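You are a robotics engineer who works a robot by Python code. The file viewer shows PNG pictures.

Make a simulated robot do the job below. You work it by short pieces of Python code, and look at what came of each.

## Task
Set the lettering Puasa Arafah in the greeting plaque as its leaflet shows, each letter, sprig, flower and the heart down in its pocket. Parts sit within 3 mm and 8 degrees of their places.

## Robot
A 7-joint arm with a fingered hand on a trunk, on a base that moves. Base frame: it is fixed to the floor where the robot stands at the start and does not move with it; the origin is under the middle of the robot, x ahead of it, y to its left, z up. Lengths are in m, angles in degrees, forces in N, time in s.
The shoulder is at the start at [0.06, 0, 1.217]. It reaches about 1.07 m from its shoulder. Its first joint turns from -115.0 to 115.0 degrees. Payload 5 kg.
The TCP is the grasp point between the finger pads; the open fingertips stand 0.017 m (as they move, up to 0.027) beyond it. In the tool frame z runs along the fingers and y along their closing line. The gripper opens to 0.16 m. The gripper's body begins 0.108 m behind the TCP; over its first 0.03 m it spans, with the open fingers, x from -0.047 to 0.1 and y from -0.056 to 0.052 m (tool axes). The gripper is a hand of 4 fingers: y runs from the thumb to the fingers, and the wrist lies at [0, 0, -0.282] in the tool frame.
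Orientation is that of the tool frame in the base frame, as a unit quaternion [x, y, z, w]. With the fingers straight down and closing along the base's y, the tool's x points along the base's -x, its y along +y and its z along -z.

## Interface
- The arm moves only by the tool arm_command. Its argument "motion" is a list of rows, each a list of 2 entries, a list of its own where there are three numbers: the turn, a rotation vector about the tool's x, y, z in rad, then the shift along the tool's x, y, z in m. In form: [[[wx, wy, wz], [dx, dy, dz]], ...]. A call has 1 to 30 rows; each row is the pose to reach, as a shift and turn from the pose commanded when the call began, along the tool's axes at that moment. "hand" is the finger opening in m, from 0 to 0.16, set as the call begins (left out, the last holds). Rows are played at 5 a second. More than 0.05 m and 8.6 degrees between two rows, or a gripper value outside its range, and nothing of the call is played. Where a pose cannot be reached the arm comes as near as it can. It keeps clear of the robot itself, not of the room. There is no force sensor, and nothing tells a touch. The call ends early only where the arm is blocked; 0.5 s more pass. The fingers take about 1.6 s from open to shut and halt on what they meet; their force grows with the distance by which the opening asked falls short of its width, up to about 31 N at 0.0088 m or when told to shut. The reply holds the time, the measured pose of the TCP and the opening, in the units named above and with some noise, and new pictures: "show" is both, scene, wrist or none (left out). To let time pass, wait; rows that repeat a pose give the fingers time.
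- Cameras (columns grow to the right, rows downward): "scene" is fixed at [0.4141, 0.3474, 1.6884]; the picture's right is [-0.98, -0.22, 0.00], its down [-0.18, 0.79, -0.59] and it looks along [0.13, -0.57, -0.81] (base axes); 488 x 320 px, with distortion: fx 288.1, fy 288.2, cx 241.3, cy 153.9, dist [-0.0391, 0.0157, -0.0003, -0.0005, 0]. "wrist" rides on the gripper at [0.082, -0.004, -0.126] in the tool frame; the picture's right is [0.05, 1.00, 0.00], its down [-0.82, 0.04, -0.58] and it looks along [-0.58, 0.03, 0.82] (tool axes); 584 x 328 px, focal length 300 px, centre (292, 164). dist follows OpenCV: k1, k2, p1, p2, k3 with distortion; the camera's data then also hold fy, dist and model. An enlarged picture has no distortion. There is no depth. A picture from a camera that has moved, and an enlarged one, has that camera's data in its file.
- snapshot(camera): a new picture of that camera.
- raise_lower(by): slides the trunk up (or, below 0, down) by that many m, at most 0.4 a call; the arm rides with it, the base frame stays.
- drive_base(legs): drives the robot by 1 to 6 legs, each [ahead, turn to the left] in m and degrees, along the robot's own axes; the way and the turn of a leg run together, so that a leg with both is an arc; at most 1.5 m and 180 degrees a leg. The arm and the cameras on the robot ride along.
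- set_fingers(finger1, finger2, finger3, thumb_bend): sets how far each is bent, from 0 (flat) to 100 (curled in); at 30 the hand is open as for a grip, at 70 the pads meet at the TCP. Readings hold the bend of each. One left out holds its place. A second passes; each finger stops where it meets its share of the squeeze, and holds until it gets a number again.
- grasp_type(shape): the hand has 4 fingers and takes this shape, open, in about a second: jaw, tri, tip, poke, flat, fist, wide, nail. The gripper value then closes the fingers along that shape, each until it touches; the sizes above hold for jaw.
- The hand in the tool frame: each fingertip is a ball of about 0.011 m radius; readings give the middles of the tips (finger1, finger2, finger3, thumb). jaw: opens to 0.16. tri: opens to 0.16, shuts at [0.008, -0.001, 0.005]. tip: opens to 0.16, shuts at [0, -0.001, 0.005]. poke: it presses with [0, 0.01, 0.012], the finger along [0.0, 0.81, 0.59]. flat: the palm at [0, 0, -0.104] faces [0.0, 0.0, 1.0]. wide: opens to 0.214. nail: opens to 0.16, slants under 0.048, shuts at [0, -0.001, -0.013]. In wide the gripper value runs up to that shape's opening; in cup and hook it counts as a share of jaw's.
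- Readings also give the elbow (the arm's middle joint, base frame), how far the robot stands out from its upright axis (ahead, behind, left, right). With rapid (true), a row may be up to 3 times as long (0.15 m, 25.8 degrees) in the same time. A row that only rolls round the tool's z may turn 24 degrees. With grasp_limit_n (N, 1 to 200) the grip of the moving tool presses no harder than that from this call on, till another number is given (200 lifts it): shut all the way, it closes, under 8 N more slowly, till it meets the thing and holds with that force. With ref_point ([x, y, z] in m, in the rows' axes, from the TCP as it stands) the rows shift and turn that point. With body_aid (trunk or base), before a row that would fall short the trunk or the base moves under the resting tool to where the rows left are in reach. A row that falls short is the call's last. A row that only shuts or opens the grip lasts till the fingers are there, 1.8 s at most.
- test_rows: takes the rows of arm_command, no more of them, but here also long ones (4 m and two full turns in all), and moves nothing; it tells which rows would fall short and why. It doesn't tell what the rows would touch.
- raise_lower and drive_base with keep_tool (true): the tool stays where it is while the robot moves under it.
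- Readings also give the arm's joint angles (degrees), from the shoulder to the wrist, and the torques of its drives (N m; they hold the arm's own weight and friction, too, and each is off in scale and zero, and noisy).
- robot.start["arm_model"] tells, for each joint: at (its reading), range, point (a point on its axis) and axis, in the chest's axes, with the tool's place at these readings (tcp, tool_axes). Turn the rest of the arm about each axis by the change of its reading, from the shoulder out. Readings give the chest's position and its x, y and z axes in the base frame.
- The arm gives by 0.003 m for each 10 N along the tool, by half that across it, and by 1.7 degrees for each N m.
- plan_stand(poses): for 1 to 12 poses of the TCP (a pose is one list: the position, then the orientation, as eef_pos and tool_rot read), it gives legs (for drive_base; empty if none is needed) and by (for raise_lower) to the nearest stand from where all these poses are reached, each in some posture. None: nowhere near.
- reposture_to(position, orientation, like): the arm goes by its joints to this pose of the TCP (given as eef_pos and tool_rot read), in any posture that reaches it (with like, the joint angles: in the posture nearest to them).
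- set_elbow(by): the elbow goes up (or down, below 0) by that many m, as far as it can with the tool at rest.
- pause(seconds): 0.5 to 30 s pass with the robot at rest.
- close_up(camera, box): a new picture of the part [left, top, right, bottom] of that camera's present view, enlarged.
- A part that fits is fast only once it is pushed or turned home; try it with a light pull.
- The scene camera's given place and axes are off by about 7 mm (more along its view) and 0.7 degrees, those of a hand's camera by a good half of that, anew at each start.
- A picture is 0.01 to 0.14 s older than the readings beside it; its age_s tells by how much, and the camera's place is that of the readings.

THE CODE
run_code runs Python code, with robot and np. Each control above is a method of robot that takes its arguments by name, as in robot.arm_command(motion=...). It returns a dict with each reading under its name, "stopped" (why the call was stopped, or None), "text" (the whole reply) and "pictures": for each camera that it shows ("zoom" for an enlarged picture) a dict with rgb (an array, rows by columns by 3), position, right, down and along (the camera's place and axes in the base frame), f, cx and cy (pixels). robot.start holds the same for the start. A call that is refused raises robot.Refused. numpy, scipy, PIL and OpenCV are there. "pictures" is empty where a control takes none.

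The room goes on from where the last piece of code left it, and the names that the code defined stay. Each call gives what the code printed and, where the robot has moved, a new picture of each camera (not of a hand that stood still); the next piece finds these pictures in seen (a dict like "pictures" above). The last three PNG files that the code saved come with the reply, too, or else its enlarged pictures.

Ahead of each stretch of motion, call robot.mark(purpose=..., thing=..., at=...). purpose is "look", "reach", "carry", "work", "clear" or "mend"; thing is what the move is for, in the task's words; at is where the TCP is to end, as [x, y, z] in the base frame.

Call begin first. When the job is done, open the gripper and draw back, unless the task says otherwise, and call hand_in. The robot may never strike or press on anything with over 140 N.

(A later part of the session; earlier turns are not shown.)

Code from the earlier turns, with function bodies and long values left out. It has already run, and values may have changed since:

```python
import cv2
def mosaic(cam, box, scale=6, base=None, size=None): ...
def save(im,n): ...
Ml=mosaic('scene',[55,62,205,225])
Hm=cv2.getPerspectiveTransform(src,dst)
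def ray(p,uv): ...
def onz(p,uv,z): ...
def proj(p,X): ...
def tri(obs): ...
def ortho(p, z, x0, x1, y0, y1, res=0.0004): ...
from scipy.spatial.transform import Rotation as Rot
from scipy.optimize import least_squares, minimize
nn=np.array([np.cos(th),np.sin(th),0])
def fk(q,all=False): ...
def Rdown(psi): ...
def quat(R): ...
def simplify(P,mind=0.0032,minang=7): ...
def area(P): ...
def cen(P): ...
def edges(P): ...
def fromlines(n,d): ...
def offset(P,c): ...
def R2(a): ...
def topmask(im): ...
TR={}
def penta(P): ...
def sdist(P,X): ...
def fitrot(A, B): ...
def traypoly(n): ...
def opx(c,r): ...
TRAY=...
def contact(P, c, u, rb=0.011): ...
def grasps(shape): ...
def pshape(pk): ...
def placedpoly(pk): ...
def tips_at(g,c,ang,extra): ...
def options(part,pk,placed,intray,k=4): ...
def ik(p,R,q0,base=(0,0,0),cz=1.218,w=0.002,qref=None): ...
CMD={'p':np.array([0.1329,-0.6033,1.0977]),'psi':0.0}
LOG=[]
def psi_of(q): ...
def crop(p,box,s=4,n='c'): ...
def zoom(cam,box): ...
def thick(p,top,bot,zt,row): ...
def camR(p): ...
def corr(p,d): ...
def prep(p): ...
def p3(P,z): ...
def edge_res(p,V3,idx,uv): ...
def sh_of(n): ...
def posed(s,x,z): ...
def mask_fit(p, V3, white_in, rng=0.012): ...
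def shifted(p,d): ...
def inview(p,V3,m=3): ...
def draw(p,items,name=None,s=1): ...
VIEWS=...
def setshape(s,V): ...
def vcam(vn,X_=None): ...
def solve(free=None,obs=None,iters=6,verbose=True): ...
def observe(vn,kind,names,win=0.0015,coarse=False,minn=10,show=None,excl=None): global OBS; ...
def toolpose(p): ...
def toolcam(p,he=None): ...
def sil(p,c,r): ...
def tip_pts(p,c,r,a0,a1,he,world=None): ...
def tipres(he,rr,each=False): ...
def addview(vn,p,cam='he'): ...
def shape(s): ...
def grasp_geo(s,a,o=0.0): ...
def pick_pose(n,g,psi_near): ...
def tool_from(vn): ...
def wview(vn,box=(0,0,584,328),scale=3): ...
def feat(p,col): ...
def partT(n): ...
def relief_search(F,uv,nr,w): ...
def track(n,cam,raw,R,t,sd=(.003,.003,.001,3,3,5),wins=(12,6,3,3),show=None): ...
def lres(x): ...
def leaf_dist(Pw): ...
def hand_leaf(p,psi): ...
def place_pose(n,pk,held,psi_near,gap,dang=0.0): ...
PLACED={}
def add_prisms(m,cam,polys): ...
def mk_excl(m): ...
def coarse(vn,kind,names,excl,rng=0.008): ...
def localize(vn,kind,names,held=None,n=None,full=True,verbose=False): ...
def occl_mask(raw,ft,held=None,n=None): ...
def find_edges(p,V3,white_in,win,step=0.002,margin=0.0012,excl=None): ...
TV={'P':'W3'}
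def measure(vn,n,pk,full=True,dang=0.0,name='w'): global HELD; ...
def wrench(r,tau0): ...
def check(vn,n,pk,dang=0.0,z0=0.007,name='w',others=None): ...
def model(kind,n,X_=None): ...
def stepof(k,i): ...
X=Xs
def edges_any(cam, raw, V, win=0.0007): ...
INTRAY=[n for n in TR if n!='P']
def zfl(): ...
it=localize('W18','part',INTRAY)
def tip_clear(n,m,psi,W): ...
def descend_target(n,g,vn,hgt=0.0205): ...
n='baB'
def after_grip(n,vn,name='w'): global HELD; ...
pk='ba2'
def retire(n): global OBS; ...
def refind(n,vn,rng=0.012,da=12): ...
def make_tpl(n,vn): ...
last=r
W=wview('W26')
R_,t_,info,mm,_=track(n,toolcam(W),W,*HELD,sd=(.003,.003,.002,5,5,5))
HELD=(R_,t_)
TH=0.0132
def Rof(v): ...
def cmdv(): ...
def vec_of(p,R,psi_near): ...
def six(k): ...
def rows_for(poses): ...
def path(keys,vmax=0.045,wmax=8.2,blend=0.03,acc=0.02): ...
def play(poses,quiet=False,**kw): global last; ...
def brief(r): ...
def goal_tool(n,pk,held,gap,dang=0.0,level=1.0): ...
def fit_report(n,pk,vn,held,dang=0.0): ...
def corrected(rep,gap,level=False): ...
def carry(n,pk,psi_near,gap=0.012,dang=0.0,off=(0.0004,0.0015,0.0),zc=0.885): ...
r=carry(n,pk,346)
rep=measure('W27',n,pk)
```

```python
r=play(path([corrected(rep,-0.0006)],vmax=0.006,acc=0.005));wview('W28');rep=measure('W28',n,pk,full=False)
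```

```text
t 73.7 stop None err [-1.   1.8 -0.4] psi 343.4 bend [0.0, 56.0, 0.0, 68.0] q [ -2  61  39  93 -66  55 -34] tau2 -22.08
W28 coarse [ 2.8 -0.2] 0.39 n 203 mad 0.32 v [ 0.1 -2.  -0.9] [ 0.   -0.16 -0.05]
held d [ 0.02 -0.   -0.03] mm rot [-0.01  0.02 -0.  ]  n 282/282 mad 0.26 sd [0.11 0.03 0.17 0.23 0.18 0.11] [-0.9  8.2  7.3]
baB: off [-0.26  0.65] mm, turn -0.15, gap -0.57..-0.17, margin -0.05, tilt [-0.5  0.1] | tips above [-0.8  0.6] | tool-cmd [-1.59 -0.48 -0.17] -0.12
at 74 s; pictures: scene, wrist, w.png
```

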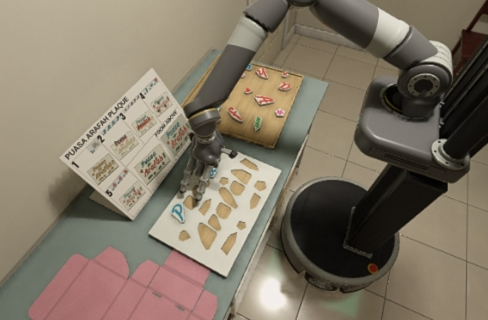

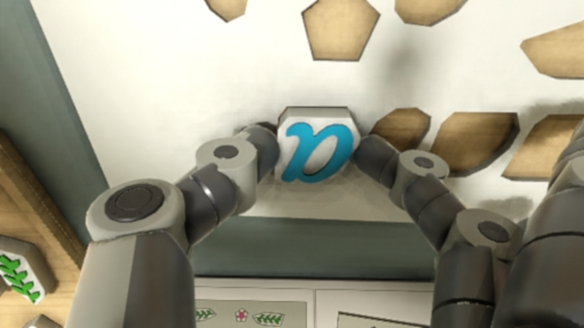

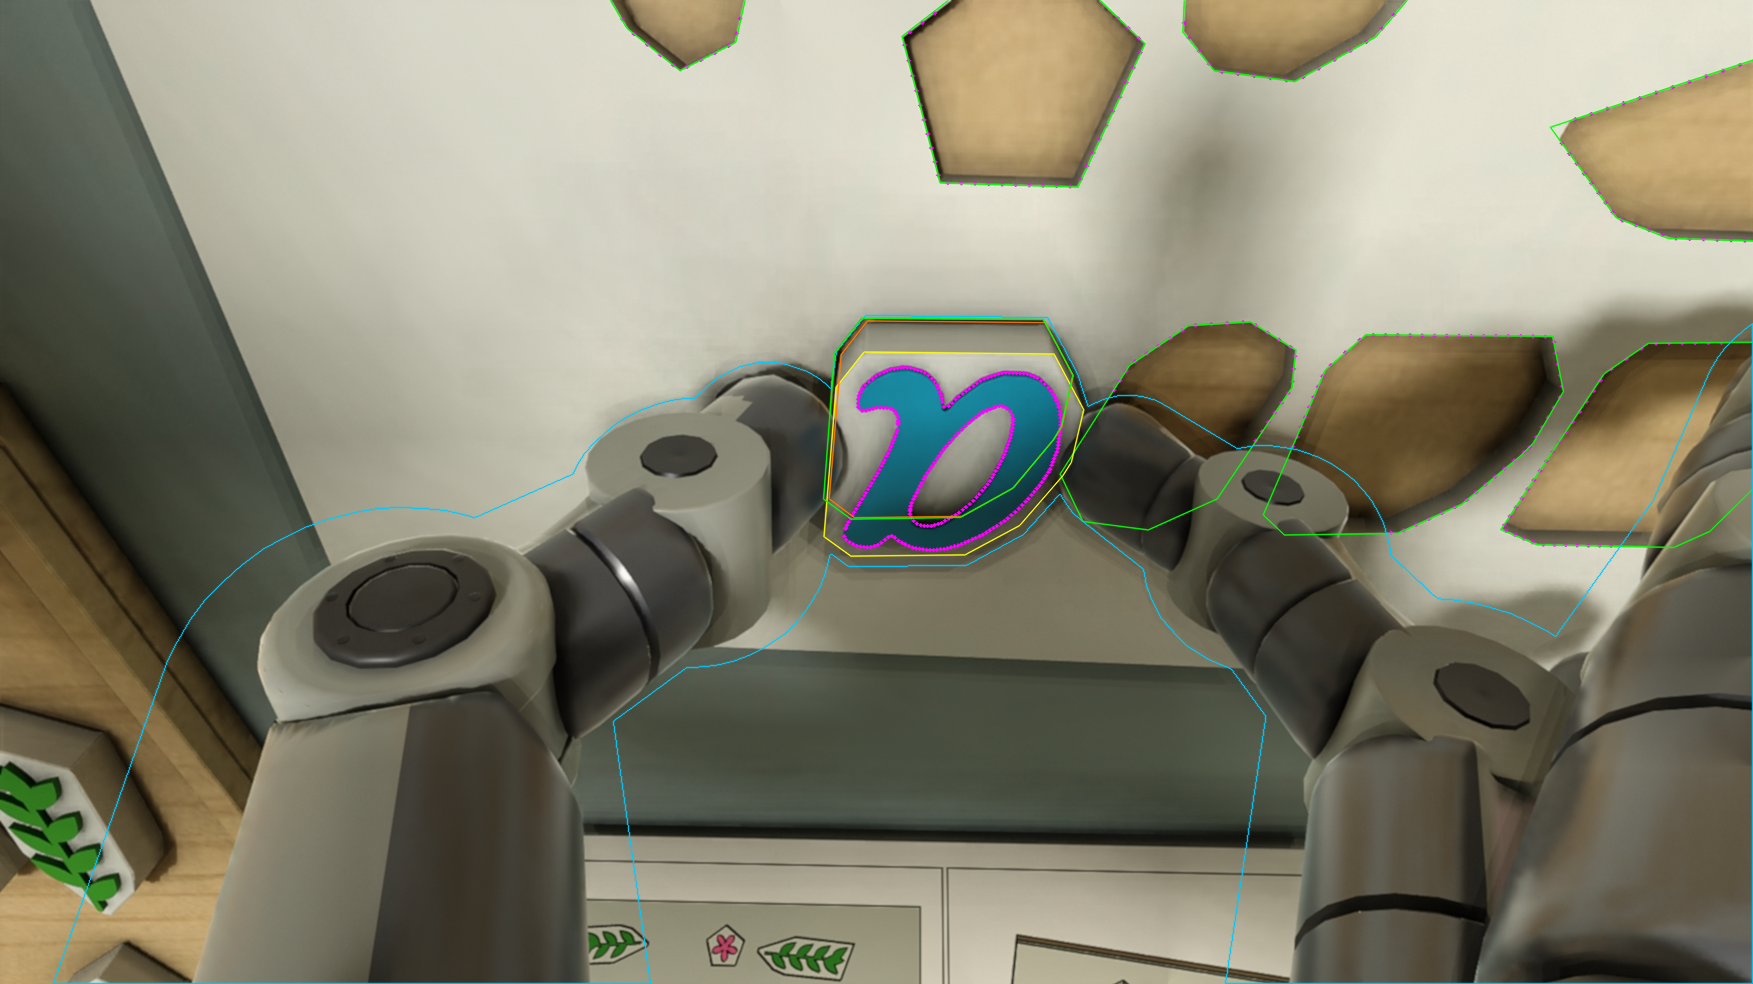

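```python
robot.mark(purpose='clear',thing='blue letter a',at=(CMD['p']+[0,0,0.04]).tolist())
r=robot.set_fingers(finger2=54,thumb_bend=62.5);last=r;brief(r);print(r['fingertips'])
wview('W29');h,_,_=check('W29',n,pk,z0=0.008)
```

```text
t 74.7 stop None err [-0.9  1.9 -0.2] psi 343.4 bend [0.0, 54.0, 0.0, 62.0] q [ -2  61  39  93 -67  55 -34] tau2 -22.08
[[0.0304, 0.1255, -0.015], [0.0004, 0.0422, 0.0056], [-0.0301, 0.1263, -0.0159], [0.0, -0.0292, 0.0039]]
W29 coarse [2.2 0.4] 0.39 n 206 mad 0.32 v [ 0.1 -2.1 -1. ] [-0.01 -0.16 -0.06]
check baB top above plaque 7.5..7.9 mm off [-0.71  0.37] d [-0.71  0.37  0.71] mm rot [ 0.18 -0.53  0.22]  n 282/282 mad 0.22 sd [0.11 0.02 0.18 0.23 0.2  0.11]
at 75 s; pictures: scene, wrist, w.png
```

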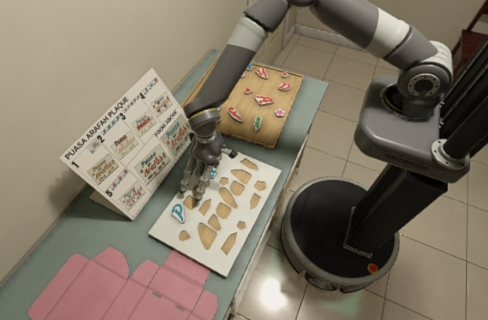

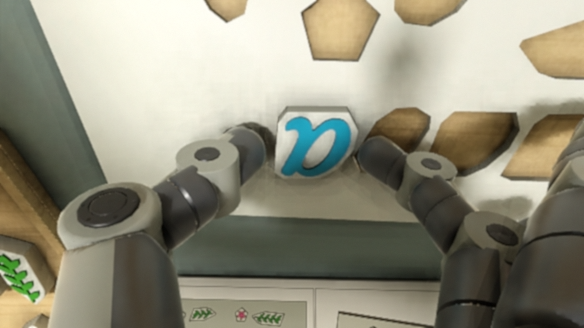

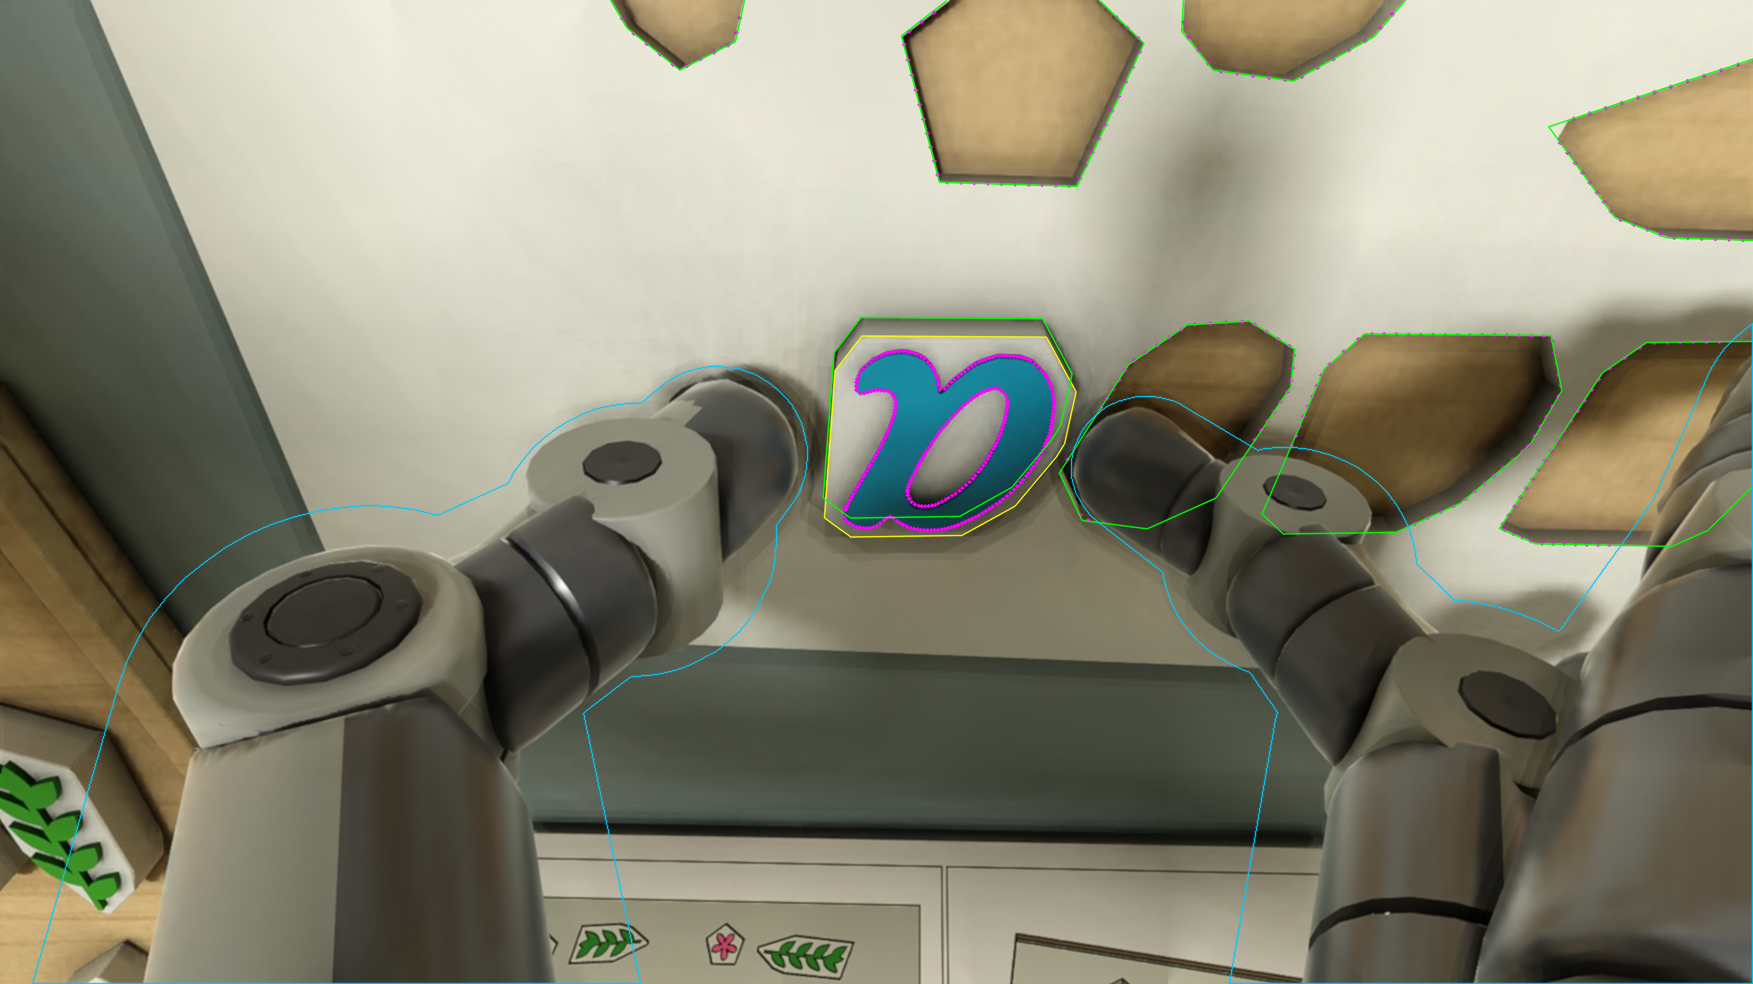

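```python
PLACED[pk]=n;INTRAY.remove(n)
def clearance(n,pk,g,psi_pick,dang=0.0,extra=0.0055):
    # room for finger and thumb in the tray (opened) and in the plaque (closed)
    x=X['t_'+n];m=R2(x[2])@g['mid']+x[:2];u=R2(psi_pick+90)[:,0];w=g['w']/2
    T=np.array([m+u*(w+extra+0.011),m-u*(w+extra+0.013)]);rr=np.array([0.011,0.013])
    ct=np.min([sdist(model('part',o)[:,:2],T)-rr for o in INTRAY if o!=n]+[np.ones(2)],0)
    tray=TRAY+(X['t_A'][:2]-TR['A'][:2]);cr=-sdist(tray,T)-rr+0.001
    k=X['k_'+pk];turn=(k[2]+dang-x[2]+180)%360-180;m=R2(k[2]+dang)@g['mid']+k[:2];u=R2(psi_pick+turn+90)[:,0]
    T=np.array([m+u*(w+0.009),m-u*(w+0.0105)]);cp=np.min([sdist(offset(model('pock',o)[:,:2],-0.0003),T)-[0.010,0.0115] for o in PLACED],0)
    lf1=hand_leaf(np.r_[R2(x[2])@g['mid']+x[:2],zfl()+0.018],psi_pick);lf2=hand_leaf(np.r_[m,X['zp'][0]+0.019],psi_pick+turn)
    print('%s->%s a=%d w=%.1f n=%s psi %.0f -> %.0f | tray f,t %s rim %s | plaque f,t %s | leaflet %.0f %.0f'%(n,pk,g['a'],g['w']*1e3,g['n'],psi_pick,psi_pick+turn,np.round(ct*1e3,1),np.round(cr*1e3,1),np.round(cp*1e3,1),lf1*1e3,lf2*1e3))
def opts(n,pk,gl,dang=0.0):
    for a,o in gl:
        g=grasp_geo(sh_of(n),a,o);_,psi=pick_pose(n,g,150)
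        for ps in(psi,psi+180):clearance(n,pk,g,ps,dang)
opts('baA','ba1',[(76,0.0015),(168,0),(40,0)])
def reach(n,g,psi_near,label,hover=0.033,extra=0.011,off=(0,0,0),**kw):
    m,psi=pick_pose(n,g,psi_near);tgt=np.r_[m[0]+off[0],m[1]+off[1],zfl()+0.019+hover,psi,0,0];p0=cmdv();d=tgt-p0
    k1=p0.copy();k1[2]+=0.03;k2=p0+d*0.15;k2[2]=0.885;k3=p0+d*0.88;k3[2]=0.882;k3[3:]=p0[3:]+d[3:]*0.95
    pth=path([k1,k2,k3,tgt],blend=0.03);lf=min(hand_leaf(q[:3],q[3]) for q in pth);tr=robot.test_rows(motion=rows_for(pth[:30]))['text'].split('\n')[0]
    print('to',np.round(tgt,4),len(pth),'rows, leaflet %.1f mm,'%(lf*1e3),tr)
    assert lf>0.004 and tr.startswith('every')
    robot.mark(purpose='reach',thing=label,at=[m[0],m[1],zfl()+0.0187])
    return play(pth,**kw)
n='baA';pk='ba1';g=grasp_geo('ba1',76,0.0015)
r=reach(n,g,260,'blue letter a',hand=float(g['w']+0.011));print(r['shape'],r['fingertips'])
wview('W30');it=localize('W30','part',INTRAY);TV[n]='W30';print(make_tpl(n,'W30'));draw(VIEWS['W30']['p'],it,'w')
```

```text
baA->ba1 a=76 w=41.0 n=(-3, -4) psi 80 -> 165 | tray f,t [10.5 18. ] rim [78.9 78.8] | plaque f,t [24.6 30.2] | leaflet 94 101
baA->ba1 a=76 w=41.0 n=(-3, -4) psi 260 -> 345 | tray f,t [21.6  6.7] rim [80.8 76.9] | plaque f,t [33.  21.6] | leaflet 67 104
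baA->ba1 a=168 w=40.8 n=(0, 2) psi 172 -> 257 | tray f,t [ 28.4 -10.1] rim [118.8  41. ] | plaque f,t [57.3 52.8] | leaflet 50 21
baA->ba1 a=168 w=40.8 n=(0, 2) psi 352 -> 437 | tray f,t [-6.1 24.5] rim [ 45.  118.8] | plaque f,t [53.9 56. ] | leaflet -7 75
baA->ba1 a=40 w=42.0 n=(7, 2) psi 224 -> 309 | tray f,t [42.3  9.1] rim [96.1 54.5] | plaque f,t [34.9 25.3] | leaflet 41 44
baA->ba1 a=40 w=42.0 n=(7, 2) psi 404 -> 489 | tray f,t [12.  39.6] rim [57.8 92.5] | plaque f,t [27.8 32.1] | leaflet 88 101
to [  0.7083  -0.4708   0.8622 259.6442   0.       0.    ] 14 rows, leaflet -26.5 mm, every row is in reach
Traceback (most recent call last):
  File "code62", line 27, in <module>
    r=reach(n,g,260,'blue letter a',hand=float(g['w']+0.011));print(r['shape'],r['fingertips'])
  File "code62", line 23, in reach
    assert lf>0.004 and tr.startswith('every')
           ^^^^^^^^^^^^^^^^^^^^^^^^^^^^^^^^^^^
AssertionError
at 75 s; pictures: scene, wrist
```

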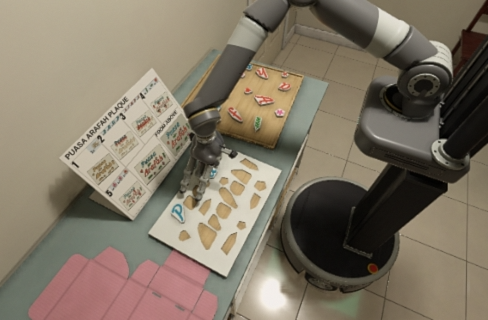

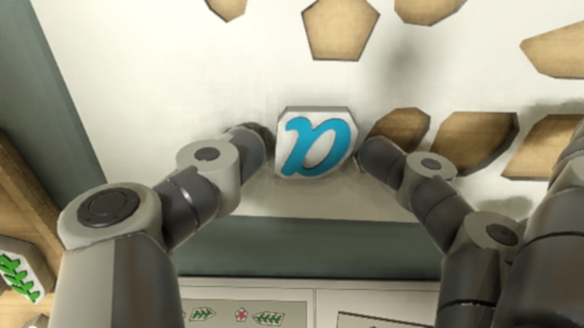

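```python
def travel(tgt,zc=0.885,lift=0.03,vmax=0.045):
    p0=cmdv();d=tgt-p0;need=min(0.022,hand_leaf(p0[:3],p0[3])-0.001,hand_leaf(tgt[:3],tgt[3])-0.001)
    for bow in np.arange(0,0.2,0.01):
        k1=p0.copy();k1[2]+=lift;k2=p0+d*0.15;k2[2]=zc;k3=p0+d*0.88;k3[2]=max(zc-0.005,tgt[2]);k3[3:]=p0[3:]+d[3:]*0.95;km=p0+d*0.52;km[2]=zc
        km[:3]-=nn*bow;k2[:3]-=nn*bow*0.45;k3[:3]-=nn*bow*0.45
        pth=path([k1,k2,km,k3,tgt],blend=0.06,vmax=vmax)
        full=np.vstack([p0,pth]);dense=np.concatenate([np.linspace(full[i],full[i+1],4,endpoint=False) for i in range(len(pth))])
        lf=min(hand_leaf(q[:3],q[3]) for q in dense)
        if lf>=need:break
    tr=robot.test_rows(motion=rows_for(pth[:30]))['text'].split('\n')[0]
    print('to',np.round(tgt,4),len(pth),'rows, bow %.2f, leaflet %.1f mm,'%(bow,lf*1e3),tr)
    assert lf>0.004 and tr.startswith('every')
    return pth
def reach(n,g,psi_near,label,hover=0.033,off=(0,0),**kw):
    m,psi=pick_pose(n,g,psi_near);pth=travel(np.r_[m[0]+off[0],m[1]+off[1],zfl()+0.019+hover,psi,0,0])
    robot.mark(purpose='reach',thing=label,at=[m[0],m[1],zfl()+0.0187])
    return play(pth,**kw)
def carry(n,pk,psi_near,label,gap=0.012,dang=0.0,off=(0.001,0.001,0.0),lift=0.035):
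    p,Rt=goal_tool(n,pk,HELD,gap,dang);pth=travel(vec_of(p+off,Rt,psi_near),lift=lift)
    robot.mark(purpose='carry',thing=label,at=(p-[0,0,gap]).tolist())
    return play(pth)
r=reach(n,g,260,'blue letter a',hand=float(g['w']+0.011));print(r['shape'],r['fingertips'])
wview('W30');it=localize('W30','part',INTRAY);TV[n]='W30';print(make_tpl(n,'W30'));draw(VIEWS['W30']['p'],it,'w')
```

```text
to [  0.7083  -0.4708   0.8622 259.6442   0.       0.    ] 15 rows, bow 0.13, leaflet 22.5 mm, every row is in reach
t 78.1 stop None err [-1.3  1.3 -0.2] psi 259.9 bend [1.0, 57.0, 1.0, 57.0] q [ 18  60  29  81 -49  56   6] tau2 -25.31
tip [[0.0304, 0.1255, -0.015], [0.0004, 0.0369, 0.0067], [-0.0302, 0.1244, -0.015], [-0.0005, -0.0402, 0.0041]]
W30 coarse [ 0.4 -0.2] 0.35 n 467 mad 0.46 v [-0.9  0.4  0. ] [ 0.06  0.1  -0.03]
279
at 78 s; pictures: scene, wrist, w.png
```

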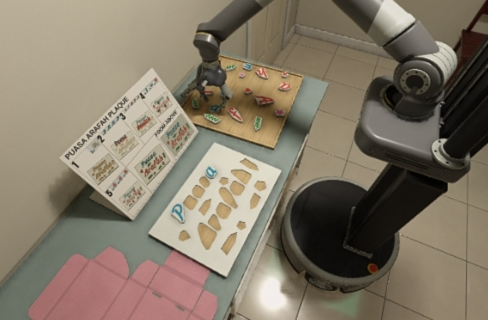

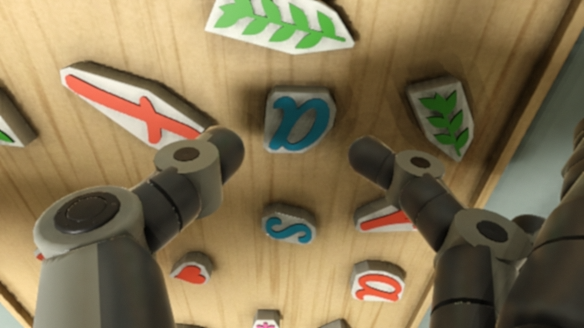

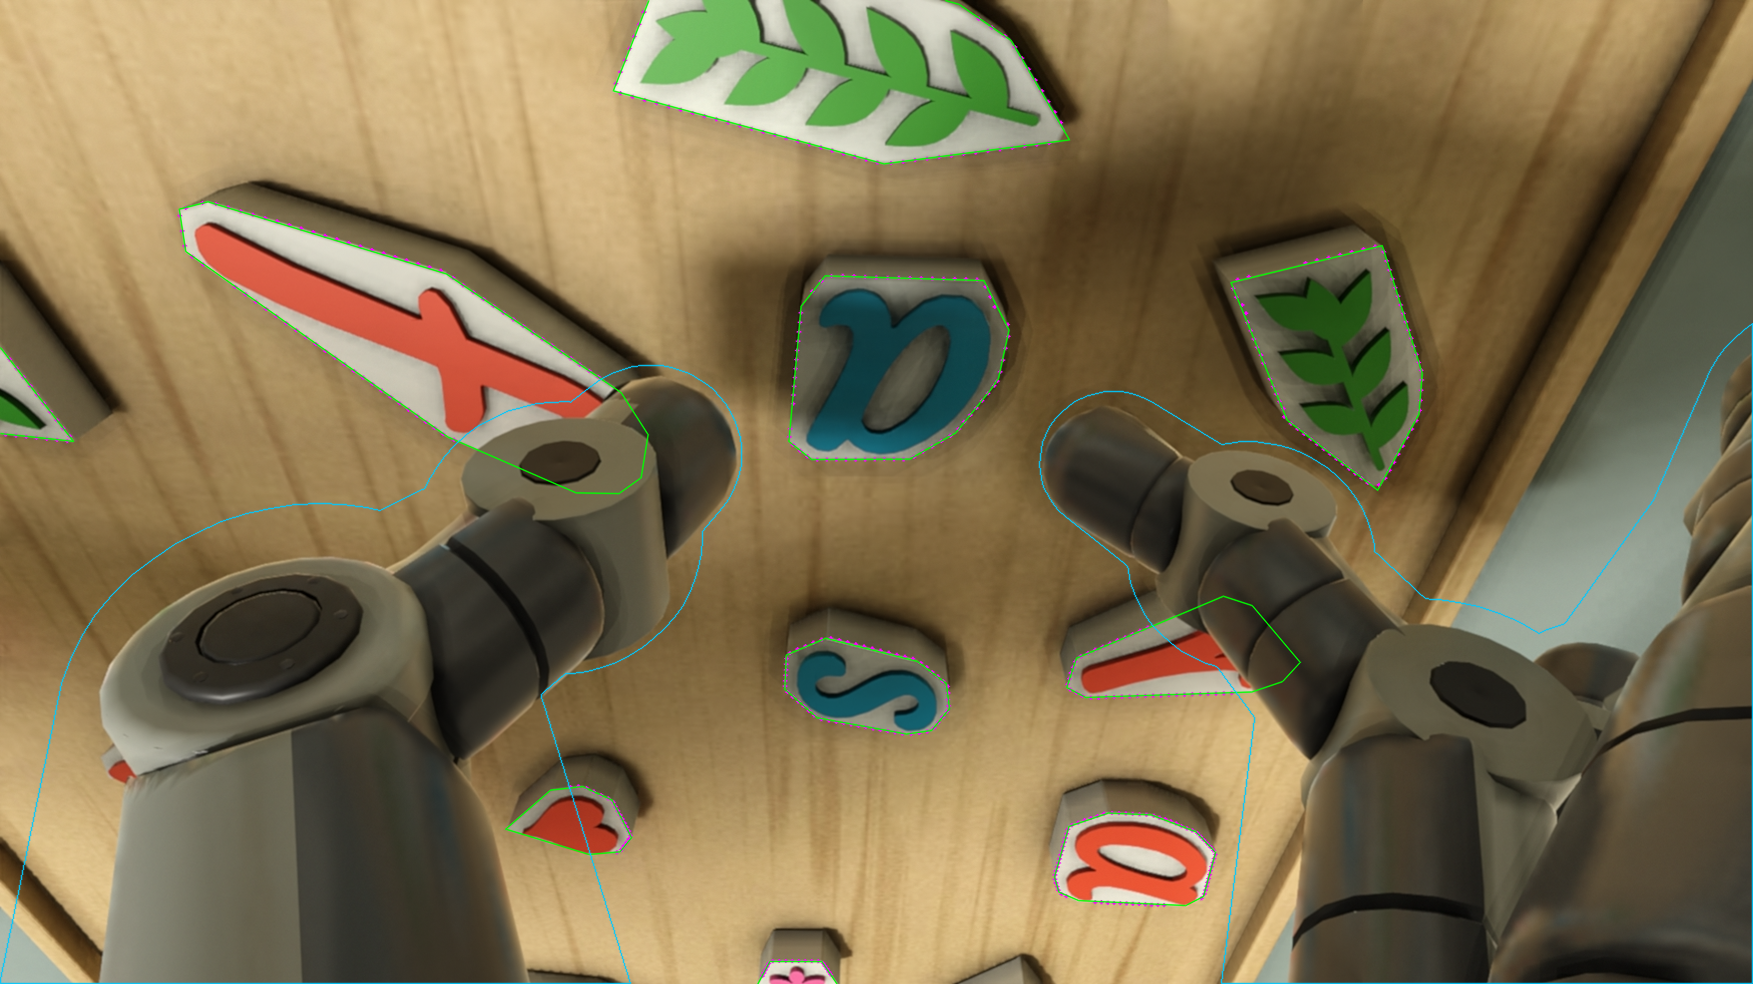

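```python
VN=[30]
def nv(): VN[0]+=1;vn='W%d'%VN[0];wview(vn);return vn
def descend_target(n,g,vn,hgt=0.0189):
    tp,tpsi,Rt=tool_from(vn);m,psi=pick_pose(n,g,CMD['psi']);want=np.r_[m,zfl()+hgt]
    print('shift',np.round((want-tp)*1e3,1),round(psi-tpsi,2),tip_clear(n,m,psi,g['w']+0.011))
    return np.r_[CMD['p']+want-tp,CMD['psi']+psi-tpsi,0,0]
def down(n,g,vn,hgt=0.0189):
    t_=descend_target(n,g,vn,hgt);k=t_.copy();k[2]+=0.016
    play(path([k,t_],vmax=0.014,acc=0.007,blend=0.01),grasp_limit_n=8)
    v=nv();localize(v,'part',INTRAY,full=False);tp,_,Rt=tool_from(v);m,psi=pick_pose(n,g,CMD['psi'])
    ft=np.array(last['fingertips'])[[1,3]]@Rt.T+tp
    print('tool-floor %.1f'%((tp[2]-zfl())*1e3),'aim in tool',np.round(Rt.T[:2]@(np.r_[m,tp[2]]-tp)*1e3,1),'tips',last['fingertips'][1],last['fingertips'][3]);return v,tp[2]-zfl()
def pinch(n,g,short=0.009):
    global last
    N=float(70-(g['w']-short)/0.004);r=robot.set_fingers(finger1=0,finger2=N,finger3=0,thumb_bend=N);last=r;brief(r)
    f=r['fingertips'];print('N %.1f'%N,f[1],f[3],'centres-w %.1f'%((f[1][1]-f[3][1]-g['w'])*1e3))
    v=nv();after_grip(n,v);return v
v,hh=down(n,g,'W30')
if 0.0182<hh<0.0197: v=pinch(n,g)
```

```text
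shift [  1.3  -0.8 -33.8] -0.45 nearest f 6.8 mm, rim 75.8 mm
t 79.3 stop None err [0.4 0.2 0.2] psi 259.4 bend [1.0, 57.0, 1.0, 57.0] q [ 17  63  28  80 -49  54   7] tau2 -24.2
W31 coarse [-0.2 -0.2] 0.29 n 342 mad 0.71 v [-0.5 -0.3 -1.5] [ 0.03  0.15 -0.05]
tool-floor 19.3 aim in tool [-0.  -1.2] tips [0.0004, 0.0369, 0.0067] [-0.0005, -0.0402, 0.0041]
t 80.6 stop None err [0.1 0.2 0.5] psi 259.4 bend [1.0, 59.0, 0.0, 63.0] q [ 18  63  28  80 -49  54   7] tau2 -24.83
N 62.0 [-0.0003, 0.0318, 0.0069] [0.0004, -0.029, 0.0047] centres-w 19.8
W32 coarse [-0.2 -0.2] 0.3 n 309 mad 0.64 v [-0.5 -0.4 -1.4] [ 0.04  0.14 -0.03]
moved d [ 2.77 -0.3   0.39] mm rot [-0.1  -0.18  0.5 ]  n 279/279 mad 0.19 sd [0.02 0.11 0.17 0.18 0.21 0.1 ] | tool-floor 19.6 in tool [-1.3  0.4  7.2]
at 81 s; pictures: scene, wrist, w.png
```

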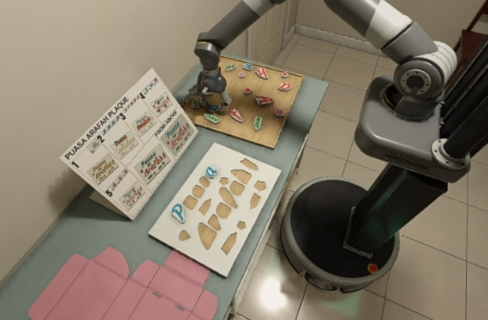

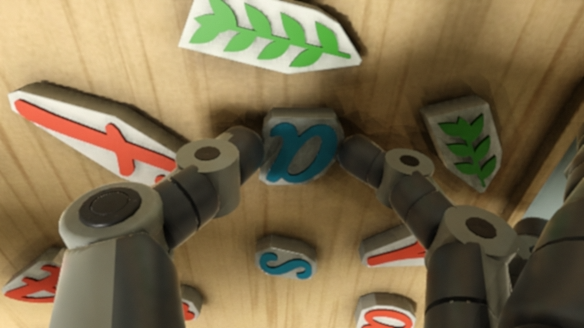

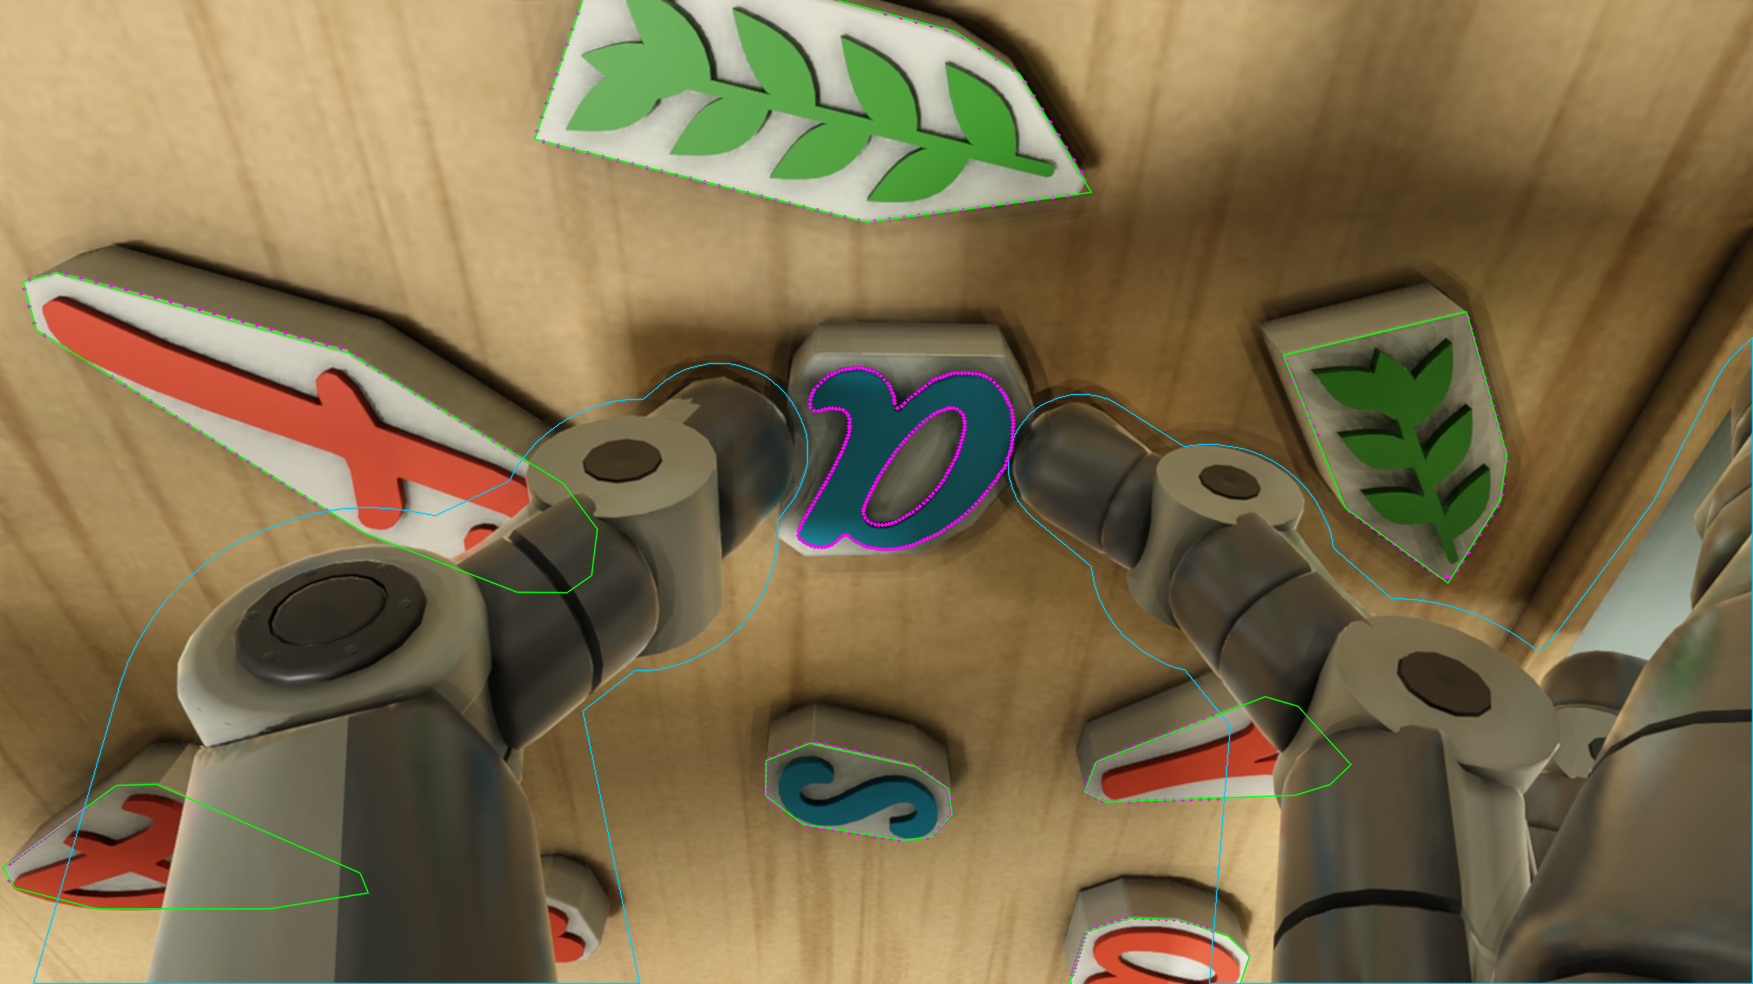

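```python
def lift_check(n,pk,label,dang=0.0):
    global HELD
    robot.mark(purpose='carry',thing=label,at=goal_tool(n,pk,HELD,0,dang)[0].tolist())
    r=play(path([cmdv()+[0,0,0.012,0,0,0]],vmax=0.008,acc=0.008));print(r['fingertips'][1],r['fingertips'][3])
    v=nv();W=VIEWS[v]['p'];R_,t_,info,mm,fr=track(n,toolcam(W),W,*HELD,sd=(.003,.003,.002,8,5,5));print('lifted',info,np.round(t_*1e3,1))
    draw(W,[('pts',mm,(255,0,255))],'w');ok=fr>0.8
    if ok:HELD=(R_,t_)
    return ok
label='blue letter a'
if lift_check(n,pk,label):
    carry(n,pk,346,label,lift=0.025);v=nv();rep=measure(v,n,pk)
```

```text
t 81.5 stop None err [-0.8  1.6  0.5] psi 259.6 bend [1.0, 59.0, 0.0, 62.0] q [ 18  62  28  80 -49  54   7] tau2 -23.57
[-0.0002, 0.0318, 0.0082] [0.0003, -0.0278, 0.0044]
lifted d [ 0.1   1.12 -0.08] mm rot [ 2.2   0.22 -0.16]  n 279/279 mad 0.19 sd [0.12 0.02 0.18 0.21 0.18 0.1 ] [-1.2  1.5  7.2]
to [  0.6561  -0.0843   0.847  344.4074  -1.9996  -0.0141] 16 rows, bow 0.19, leaflet 19.5 mm, every row is in reach
t 85.1 stop None err [ 0.4  0.8 -0.2] psi 344.4 bend [1.0, 59.0, 0.0, 62.0] q [ -9  65  41  83 -64  58 -35] tau2 -23.86
W34 coarse [2.8 2.2] 0.37 n 217 mad 0.23 v [-1.5 -1.5 -0.7] [ 0.02 -0.2  -0.12]
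held d [0.02 0.3  0.31] mm rot [ 0.31 -0.61  0.13]  n 279/279 mad 0.21 sd [0.11 0.02 0.17 0.22 0.19 0.11] [-1.1  1.8  7.5]
baA: off [ 1.54 -0.37] mm, turn -0.41, gap 9.75..10.45, margin -1.02, tilt [-0.4  0.7] | tips above [10.7 10.9] | tool-cmd [ 0.58 -1.2  -1.47] -0.30
at 85 s; pictures: scene, wrist, w.png
```

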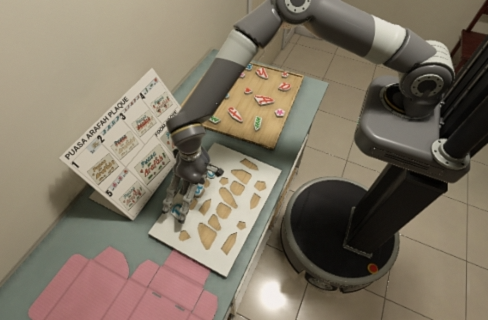

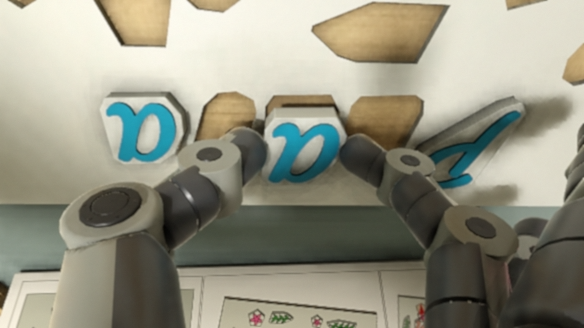

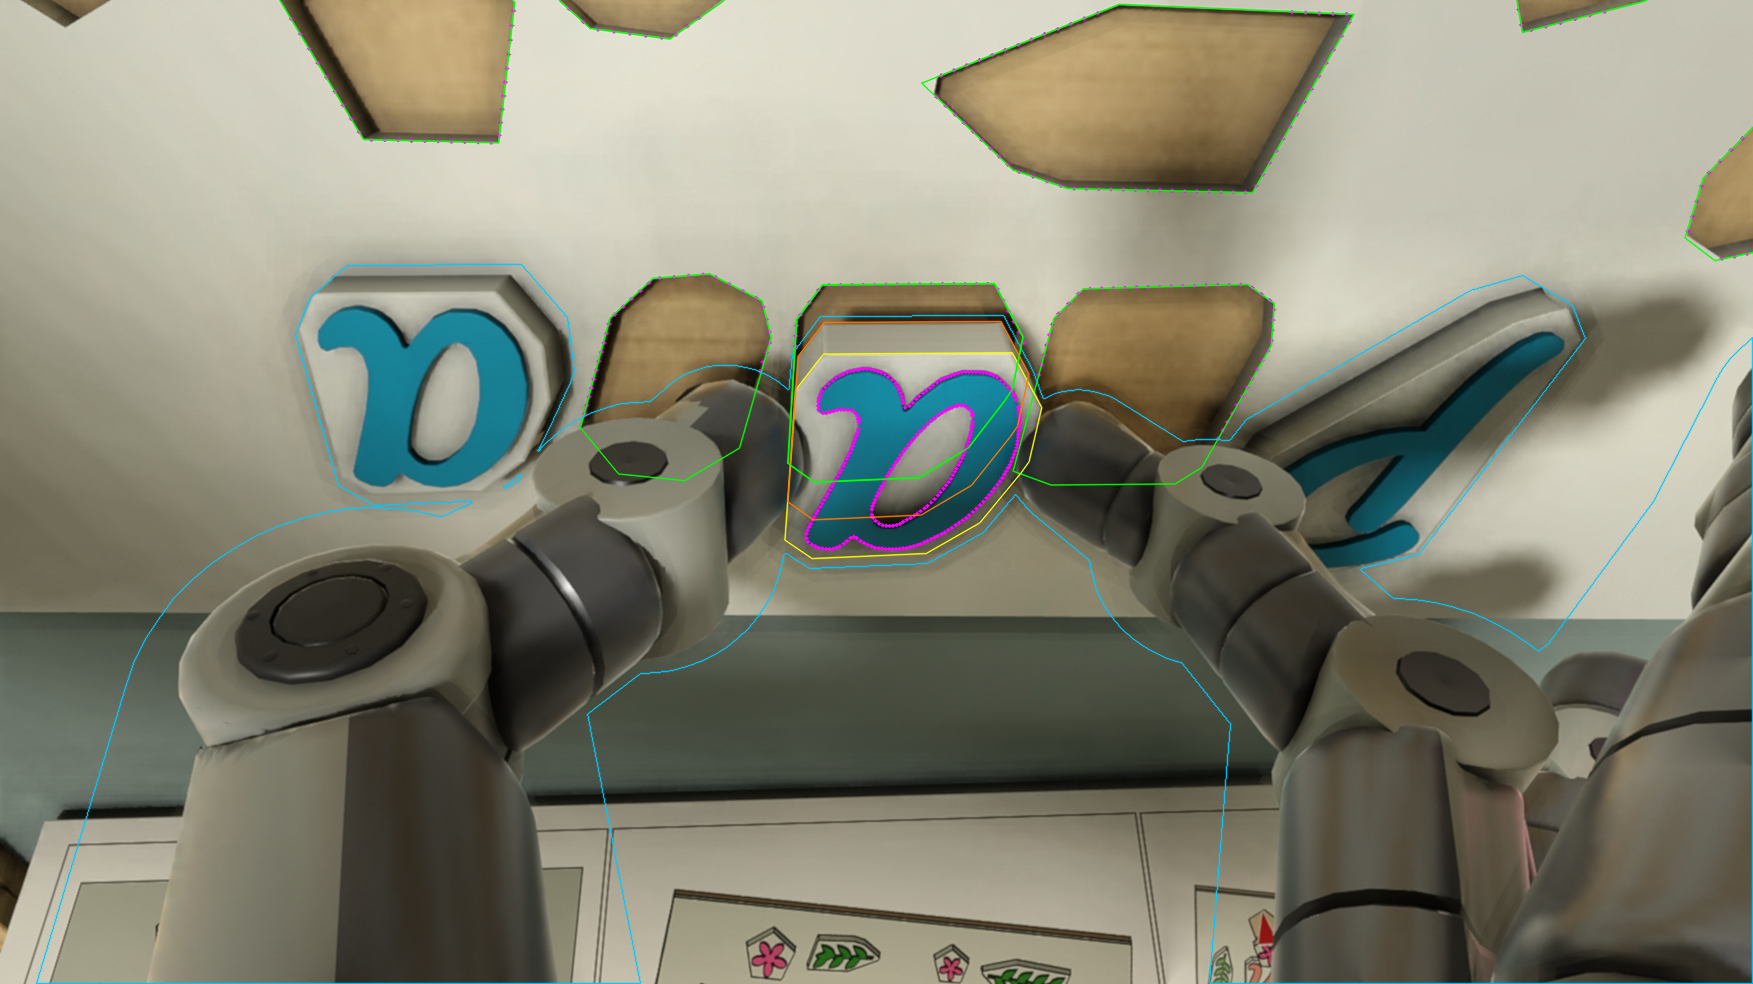

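```python
def insert(n,pk,rep,gap=-0.0008,dang=0.0,level=False):
    t_=corrected(rep,gap,level);k=t_.copy();k[2]+=min(0.005,max(0,(rep['gap']-gap)*0.5))
    play(path([k,t_],vmax=0.006,acc=0.005,blend=0.003));v=nv();return measure(v,n,pk,full=False,dang=dang)
def release(n,pk,label,df=2.2,dt=2.2,dang=0.0):
    global last
    f=last['fingertips'];bf=70-(f[1][1]-0.011)/0.002;bt=70-(-f[3][1]-0.013)/0.002
    robot.mark(purpose='clear',thing=label,at=(CMD['p']+[0,0,0.03]).tolist())
    r=robot.set_fingers(finger2=float(bf-df),thumb_bend=float(bt-dt));last=r;brief(r);print(f[1],f[3],'->',r['fingertips'][1],r['fingertips'][3])
    v=nv();h,R_,t_=check(v,n,pk,dang=dang);ok=h.max()<9.7 and h.max()-h.min()<1.6
    if ok:
        PLACED[pk]=n
        if n in INTRAY:INTRAY.remove(n)
    print('DOWN' if ok else 'NOT DOWN');return ok
rep=insert(n,pk,rep,-0.001)
if rep['marg']>-0.15 and rep['gap']<0.0008: release(n,pk,label)
```

```text
t 86.4 stop None err [ 0.5  0.6 -1.5] psi 344.7 bend [1.0, 59.0, 0.0, 62.0] q [ -9  66  41  83 -65  56 -35] tau2 -23.5
W35 coarse [0.4 0.4] 0.4 n 196 mad 0.20 v [-0.3 -0.4 -0.7] [-0.02 -0.14 -0.13]
held d [0.   0.01 0.  ] mm rot [-0.01 -0.06 -0.02]  n 279/279 mad 0.22 sd [0.11 0.02 0.17 0.22 0.19 0.11] [-1.1  1.8  7.5]
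baA: off [-0.39 -0.81] mm, turn 0.15, gap -1.46..-0.63, margin -0.33, tilt [-0.6  0.7] | tips above [-0.4 -0.2] | tool-cmd [ 0.12 -2.02 -1.53] -0.18
t 87.4 stop None err [ 0.2  0.9 -1.6] psi 344.7 bend [1.0, 57.0, 0.0, 60.0] q [ -9  66  41  83 -65  56 -35] tau2 -23.85
[-0.0002, 0.0318, 0.0082] [0.0003, -0.0278, 0.0044] -> [-0.0006, 0.037, 0.0076] [-0.001, -0.0327, 0.0039]
W36 coarse [0.4 0.4] 0.4 n 211 mad 0.26 v [-0.2 -0.2 -0.6] [ 0.   -0.16 -0.15]
check baA top above plaque 7.6..8.3 mm off [-0.72 -0.35] d [-0.72 -0.35  0.95] mm rot [ 0.14 -0.82 -0.06]  n 279/279 mad 0.21 sd [0.11 0.02 0.18 0.22 0.2  0.11]
DOWN
at 87 s; pictures: scene, wrist, w.png
```

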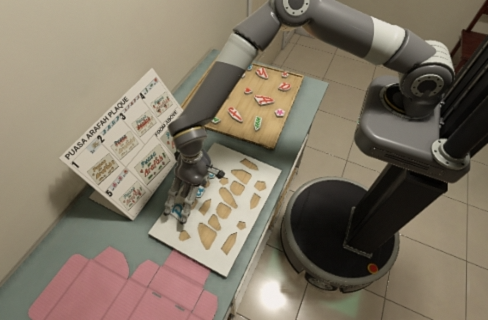

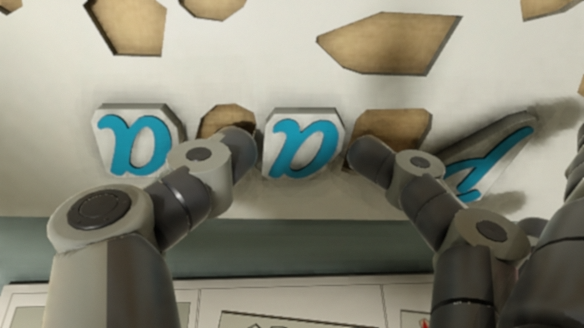

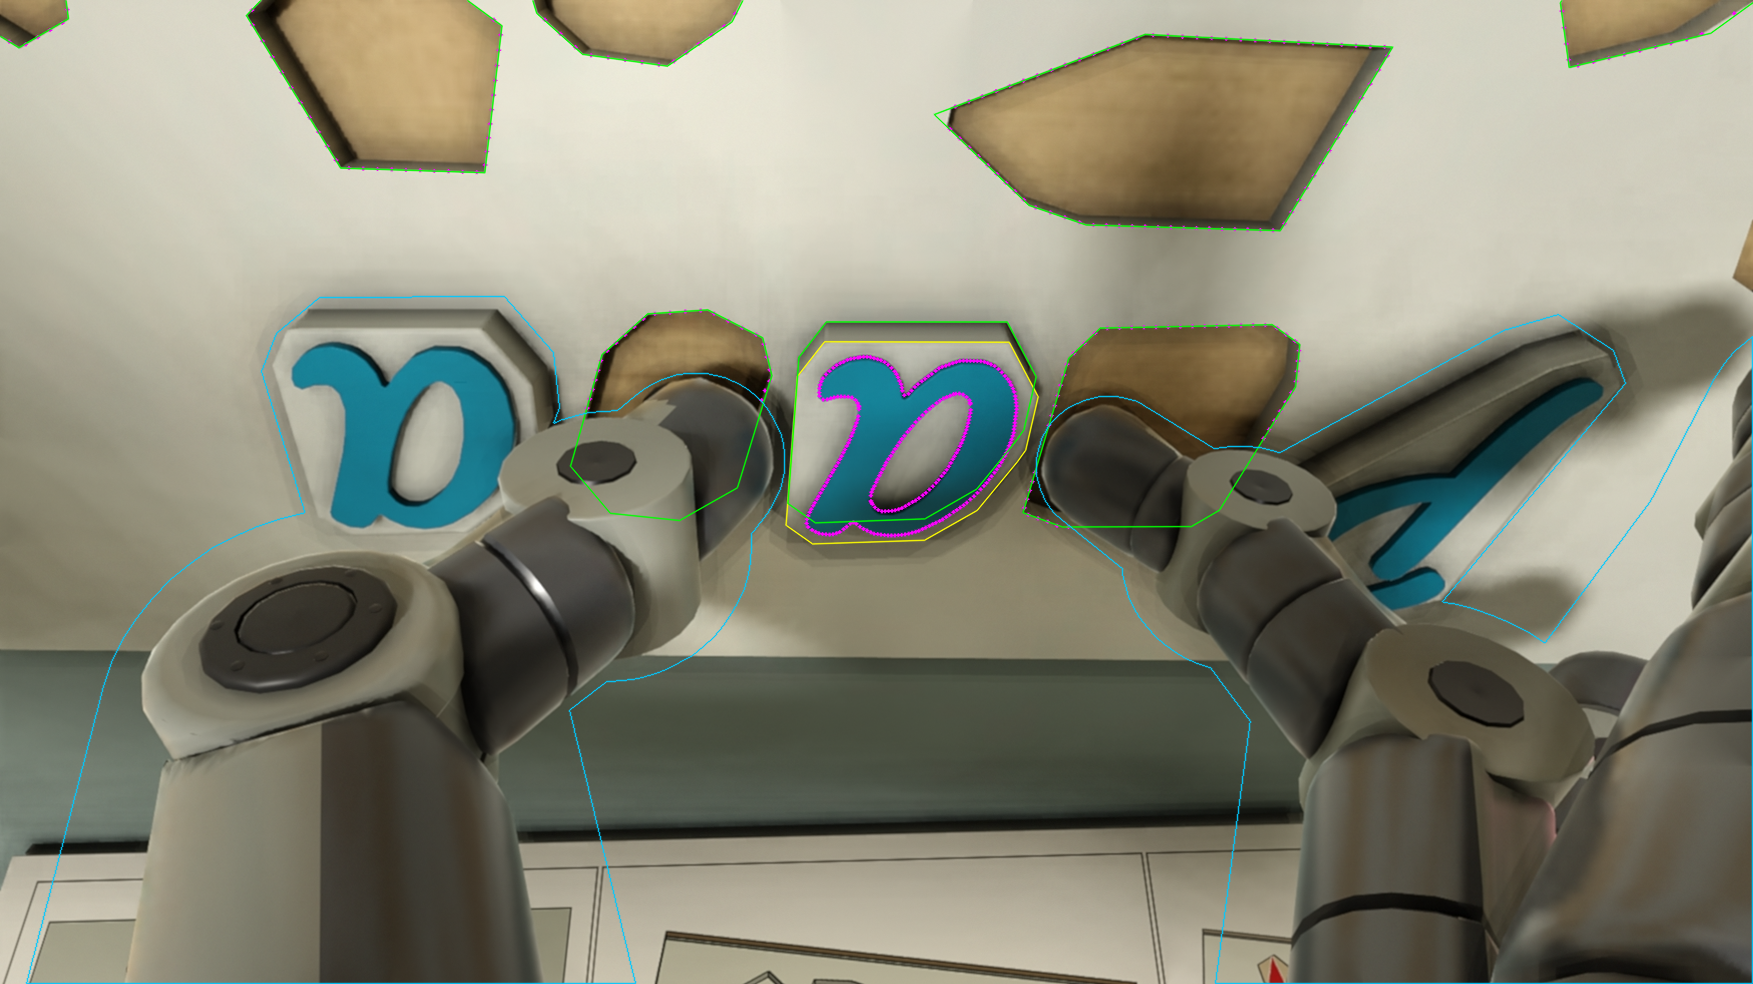

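```python
def upright(n,vn,size=300,half=0.032):
    R,t=partT(n);a=np.radians(-13.5);g_=np.linspace(half,-half,size);A,B=np.meshgrid(g_,g_,indexing='ij')
    L=np.stack([A*np.cos(a)-B*np.sin(a),A*np.sin(a)+B*np.cos(a),np.full_like(A,0.001)],-1)@R.T+t
    uv=proj(vcam(vn),L).astype(np.float32);return cv2.remap(VIEWS[vn]['p']['rgb'],uv[...,0],uv[...,1],cv2.INTER_CUBIC)
lr=cv2.warpPerspective(Ml['rgb'],Hm,(1600,1130),flags=cv2.INTER_CUBIC)
top=np.hstack([upright('u','Mt'),upright('s','W3'),upright('baA','W30'),upright('s','Mt')])
a=cv2.resize(lr[112:172,490:800],(1200,232),interpolation=cv2.INTER_CUBIC);b=cv2.resize(lr[725:825,1110:1420],(1200,387),interpolation=cv2.INTER_CUBIC)
save(np.vstack([top,a,b]),'z')
opts('u','u',[(168,0)]);opts('s','s',[(164,0),(170,0),(158,0)])
```

```text
u->u a=168 w=42.3 n=(1, -1) psi 88 -> 78 | tray f,t [7.6 0.1] rim [20.  27.5] | plaque f,t [19.8 10.2] | leaflet 385 73
u->u a=168 w=42.3 n=(1, -1) psi 268 -> 258 | tray f,t [3.6 4.2] rim [29.3 17.8] | plaque f,t [11.2 19. ] | leaflet 343 19
s->s a=164 w=42.5 n=(7, 0) psi 83 -> 254 | tray f,t [48.4 -0.4] rim [164.4  85. ] | plaque f,t [15.3 17.1] | leaflet 171 21
s->s a=164 w=42.5 n=(7, 0) psi 263 -> 434 | tray f,t [ 3.5 45.1] rim [ 89.  164.4] | plaque f,t [17.8 14.7] | leaflet 132 76
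s->s a=170 w=41.9 n=(1, 11) psi 89 -> 260 | tray f,t [45.7  0.3] rim [163.7  85.6] | plaque f,t [12.4 14.2] | leaflet 174 21
s->s a=170 w=41.9 n=(1, 11) psi 269 -> 440 | tray f,t [ 4.3 42.3] rim [ 89.6 163.7] | plaque f,t [15.  11.7] | leaflet 138 76
s->s a=158 w=43.0 n=(13, 1) psi 77 -> 248 | tray f,t [50.2  0.1] rim [164.3  84.5] | plaque f,t [18.  14.8] | leaflet 169 19
s->s a=158 w=43.0 n=(13, 1) psi 257 -> 428 | tray f,t [ 3.9 47.5] rim [ 88.4 164.3] | plaque f,t [15.6 17.3] | leaflet 127 77
at 87 s; pictures: z.png
```

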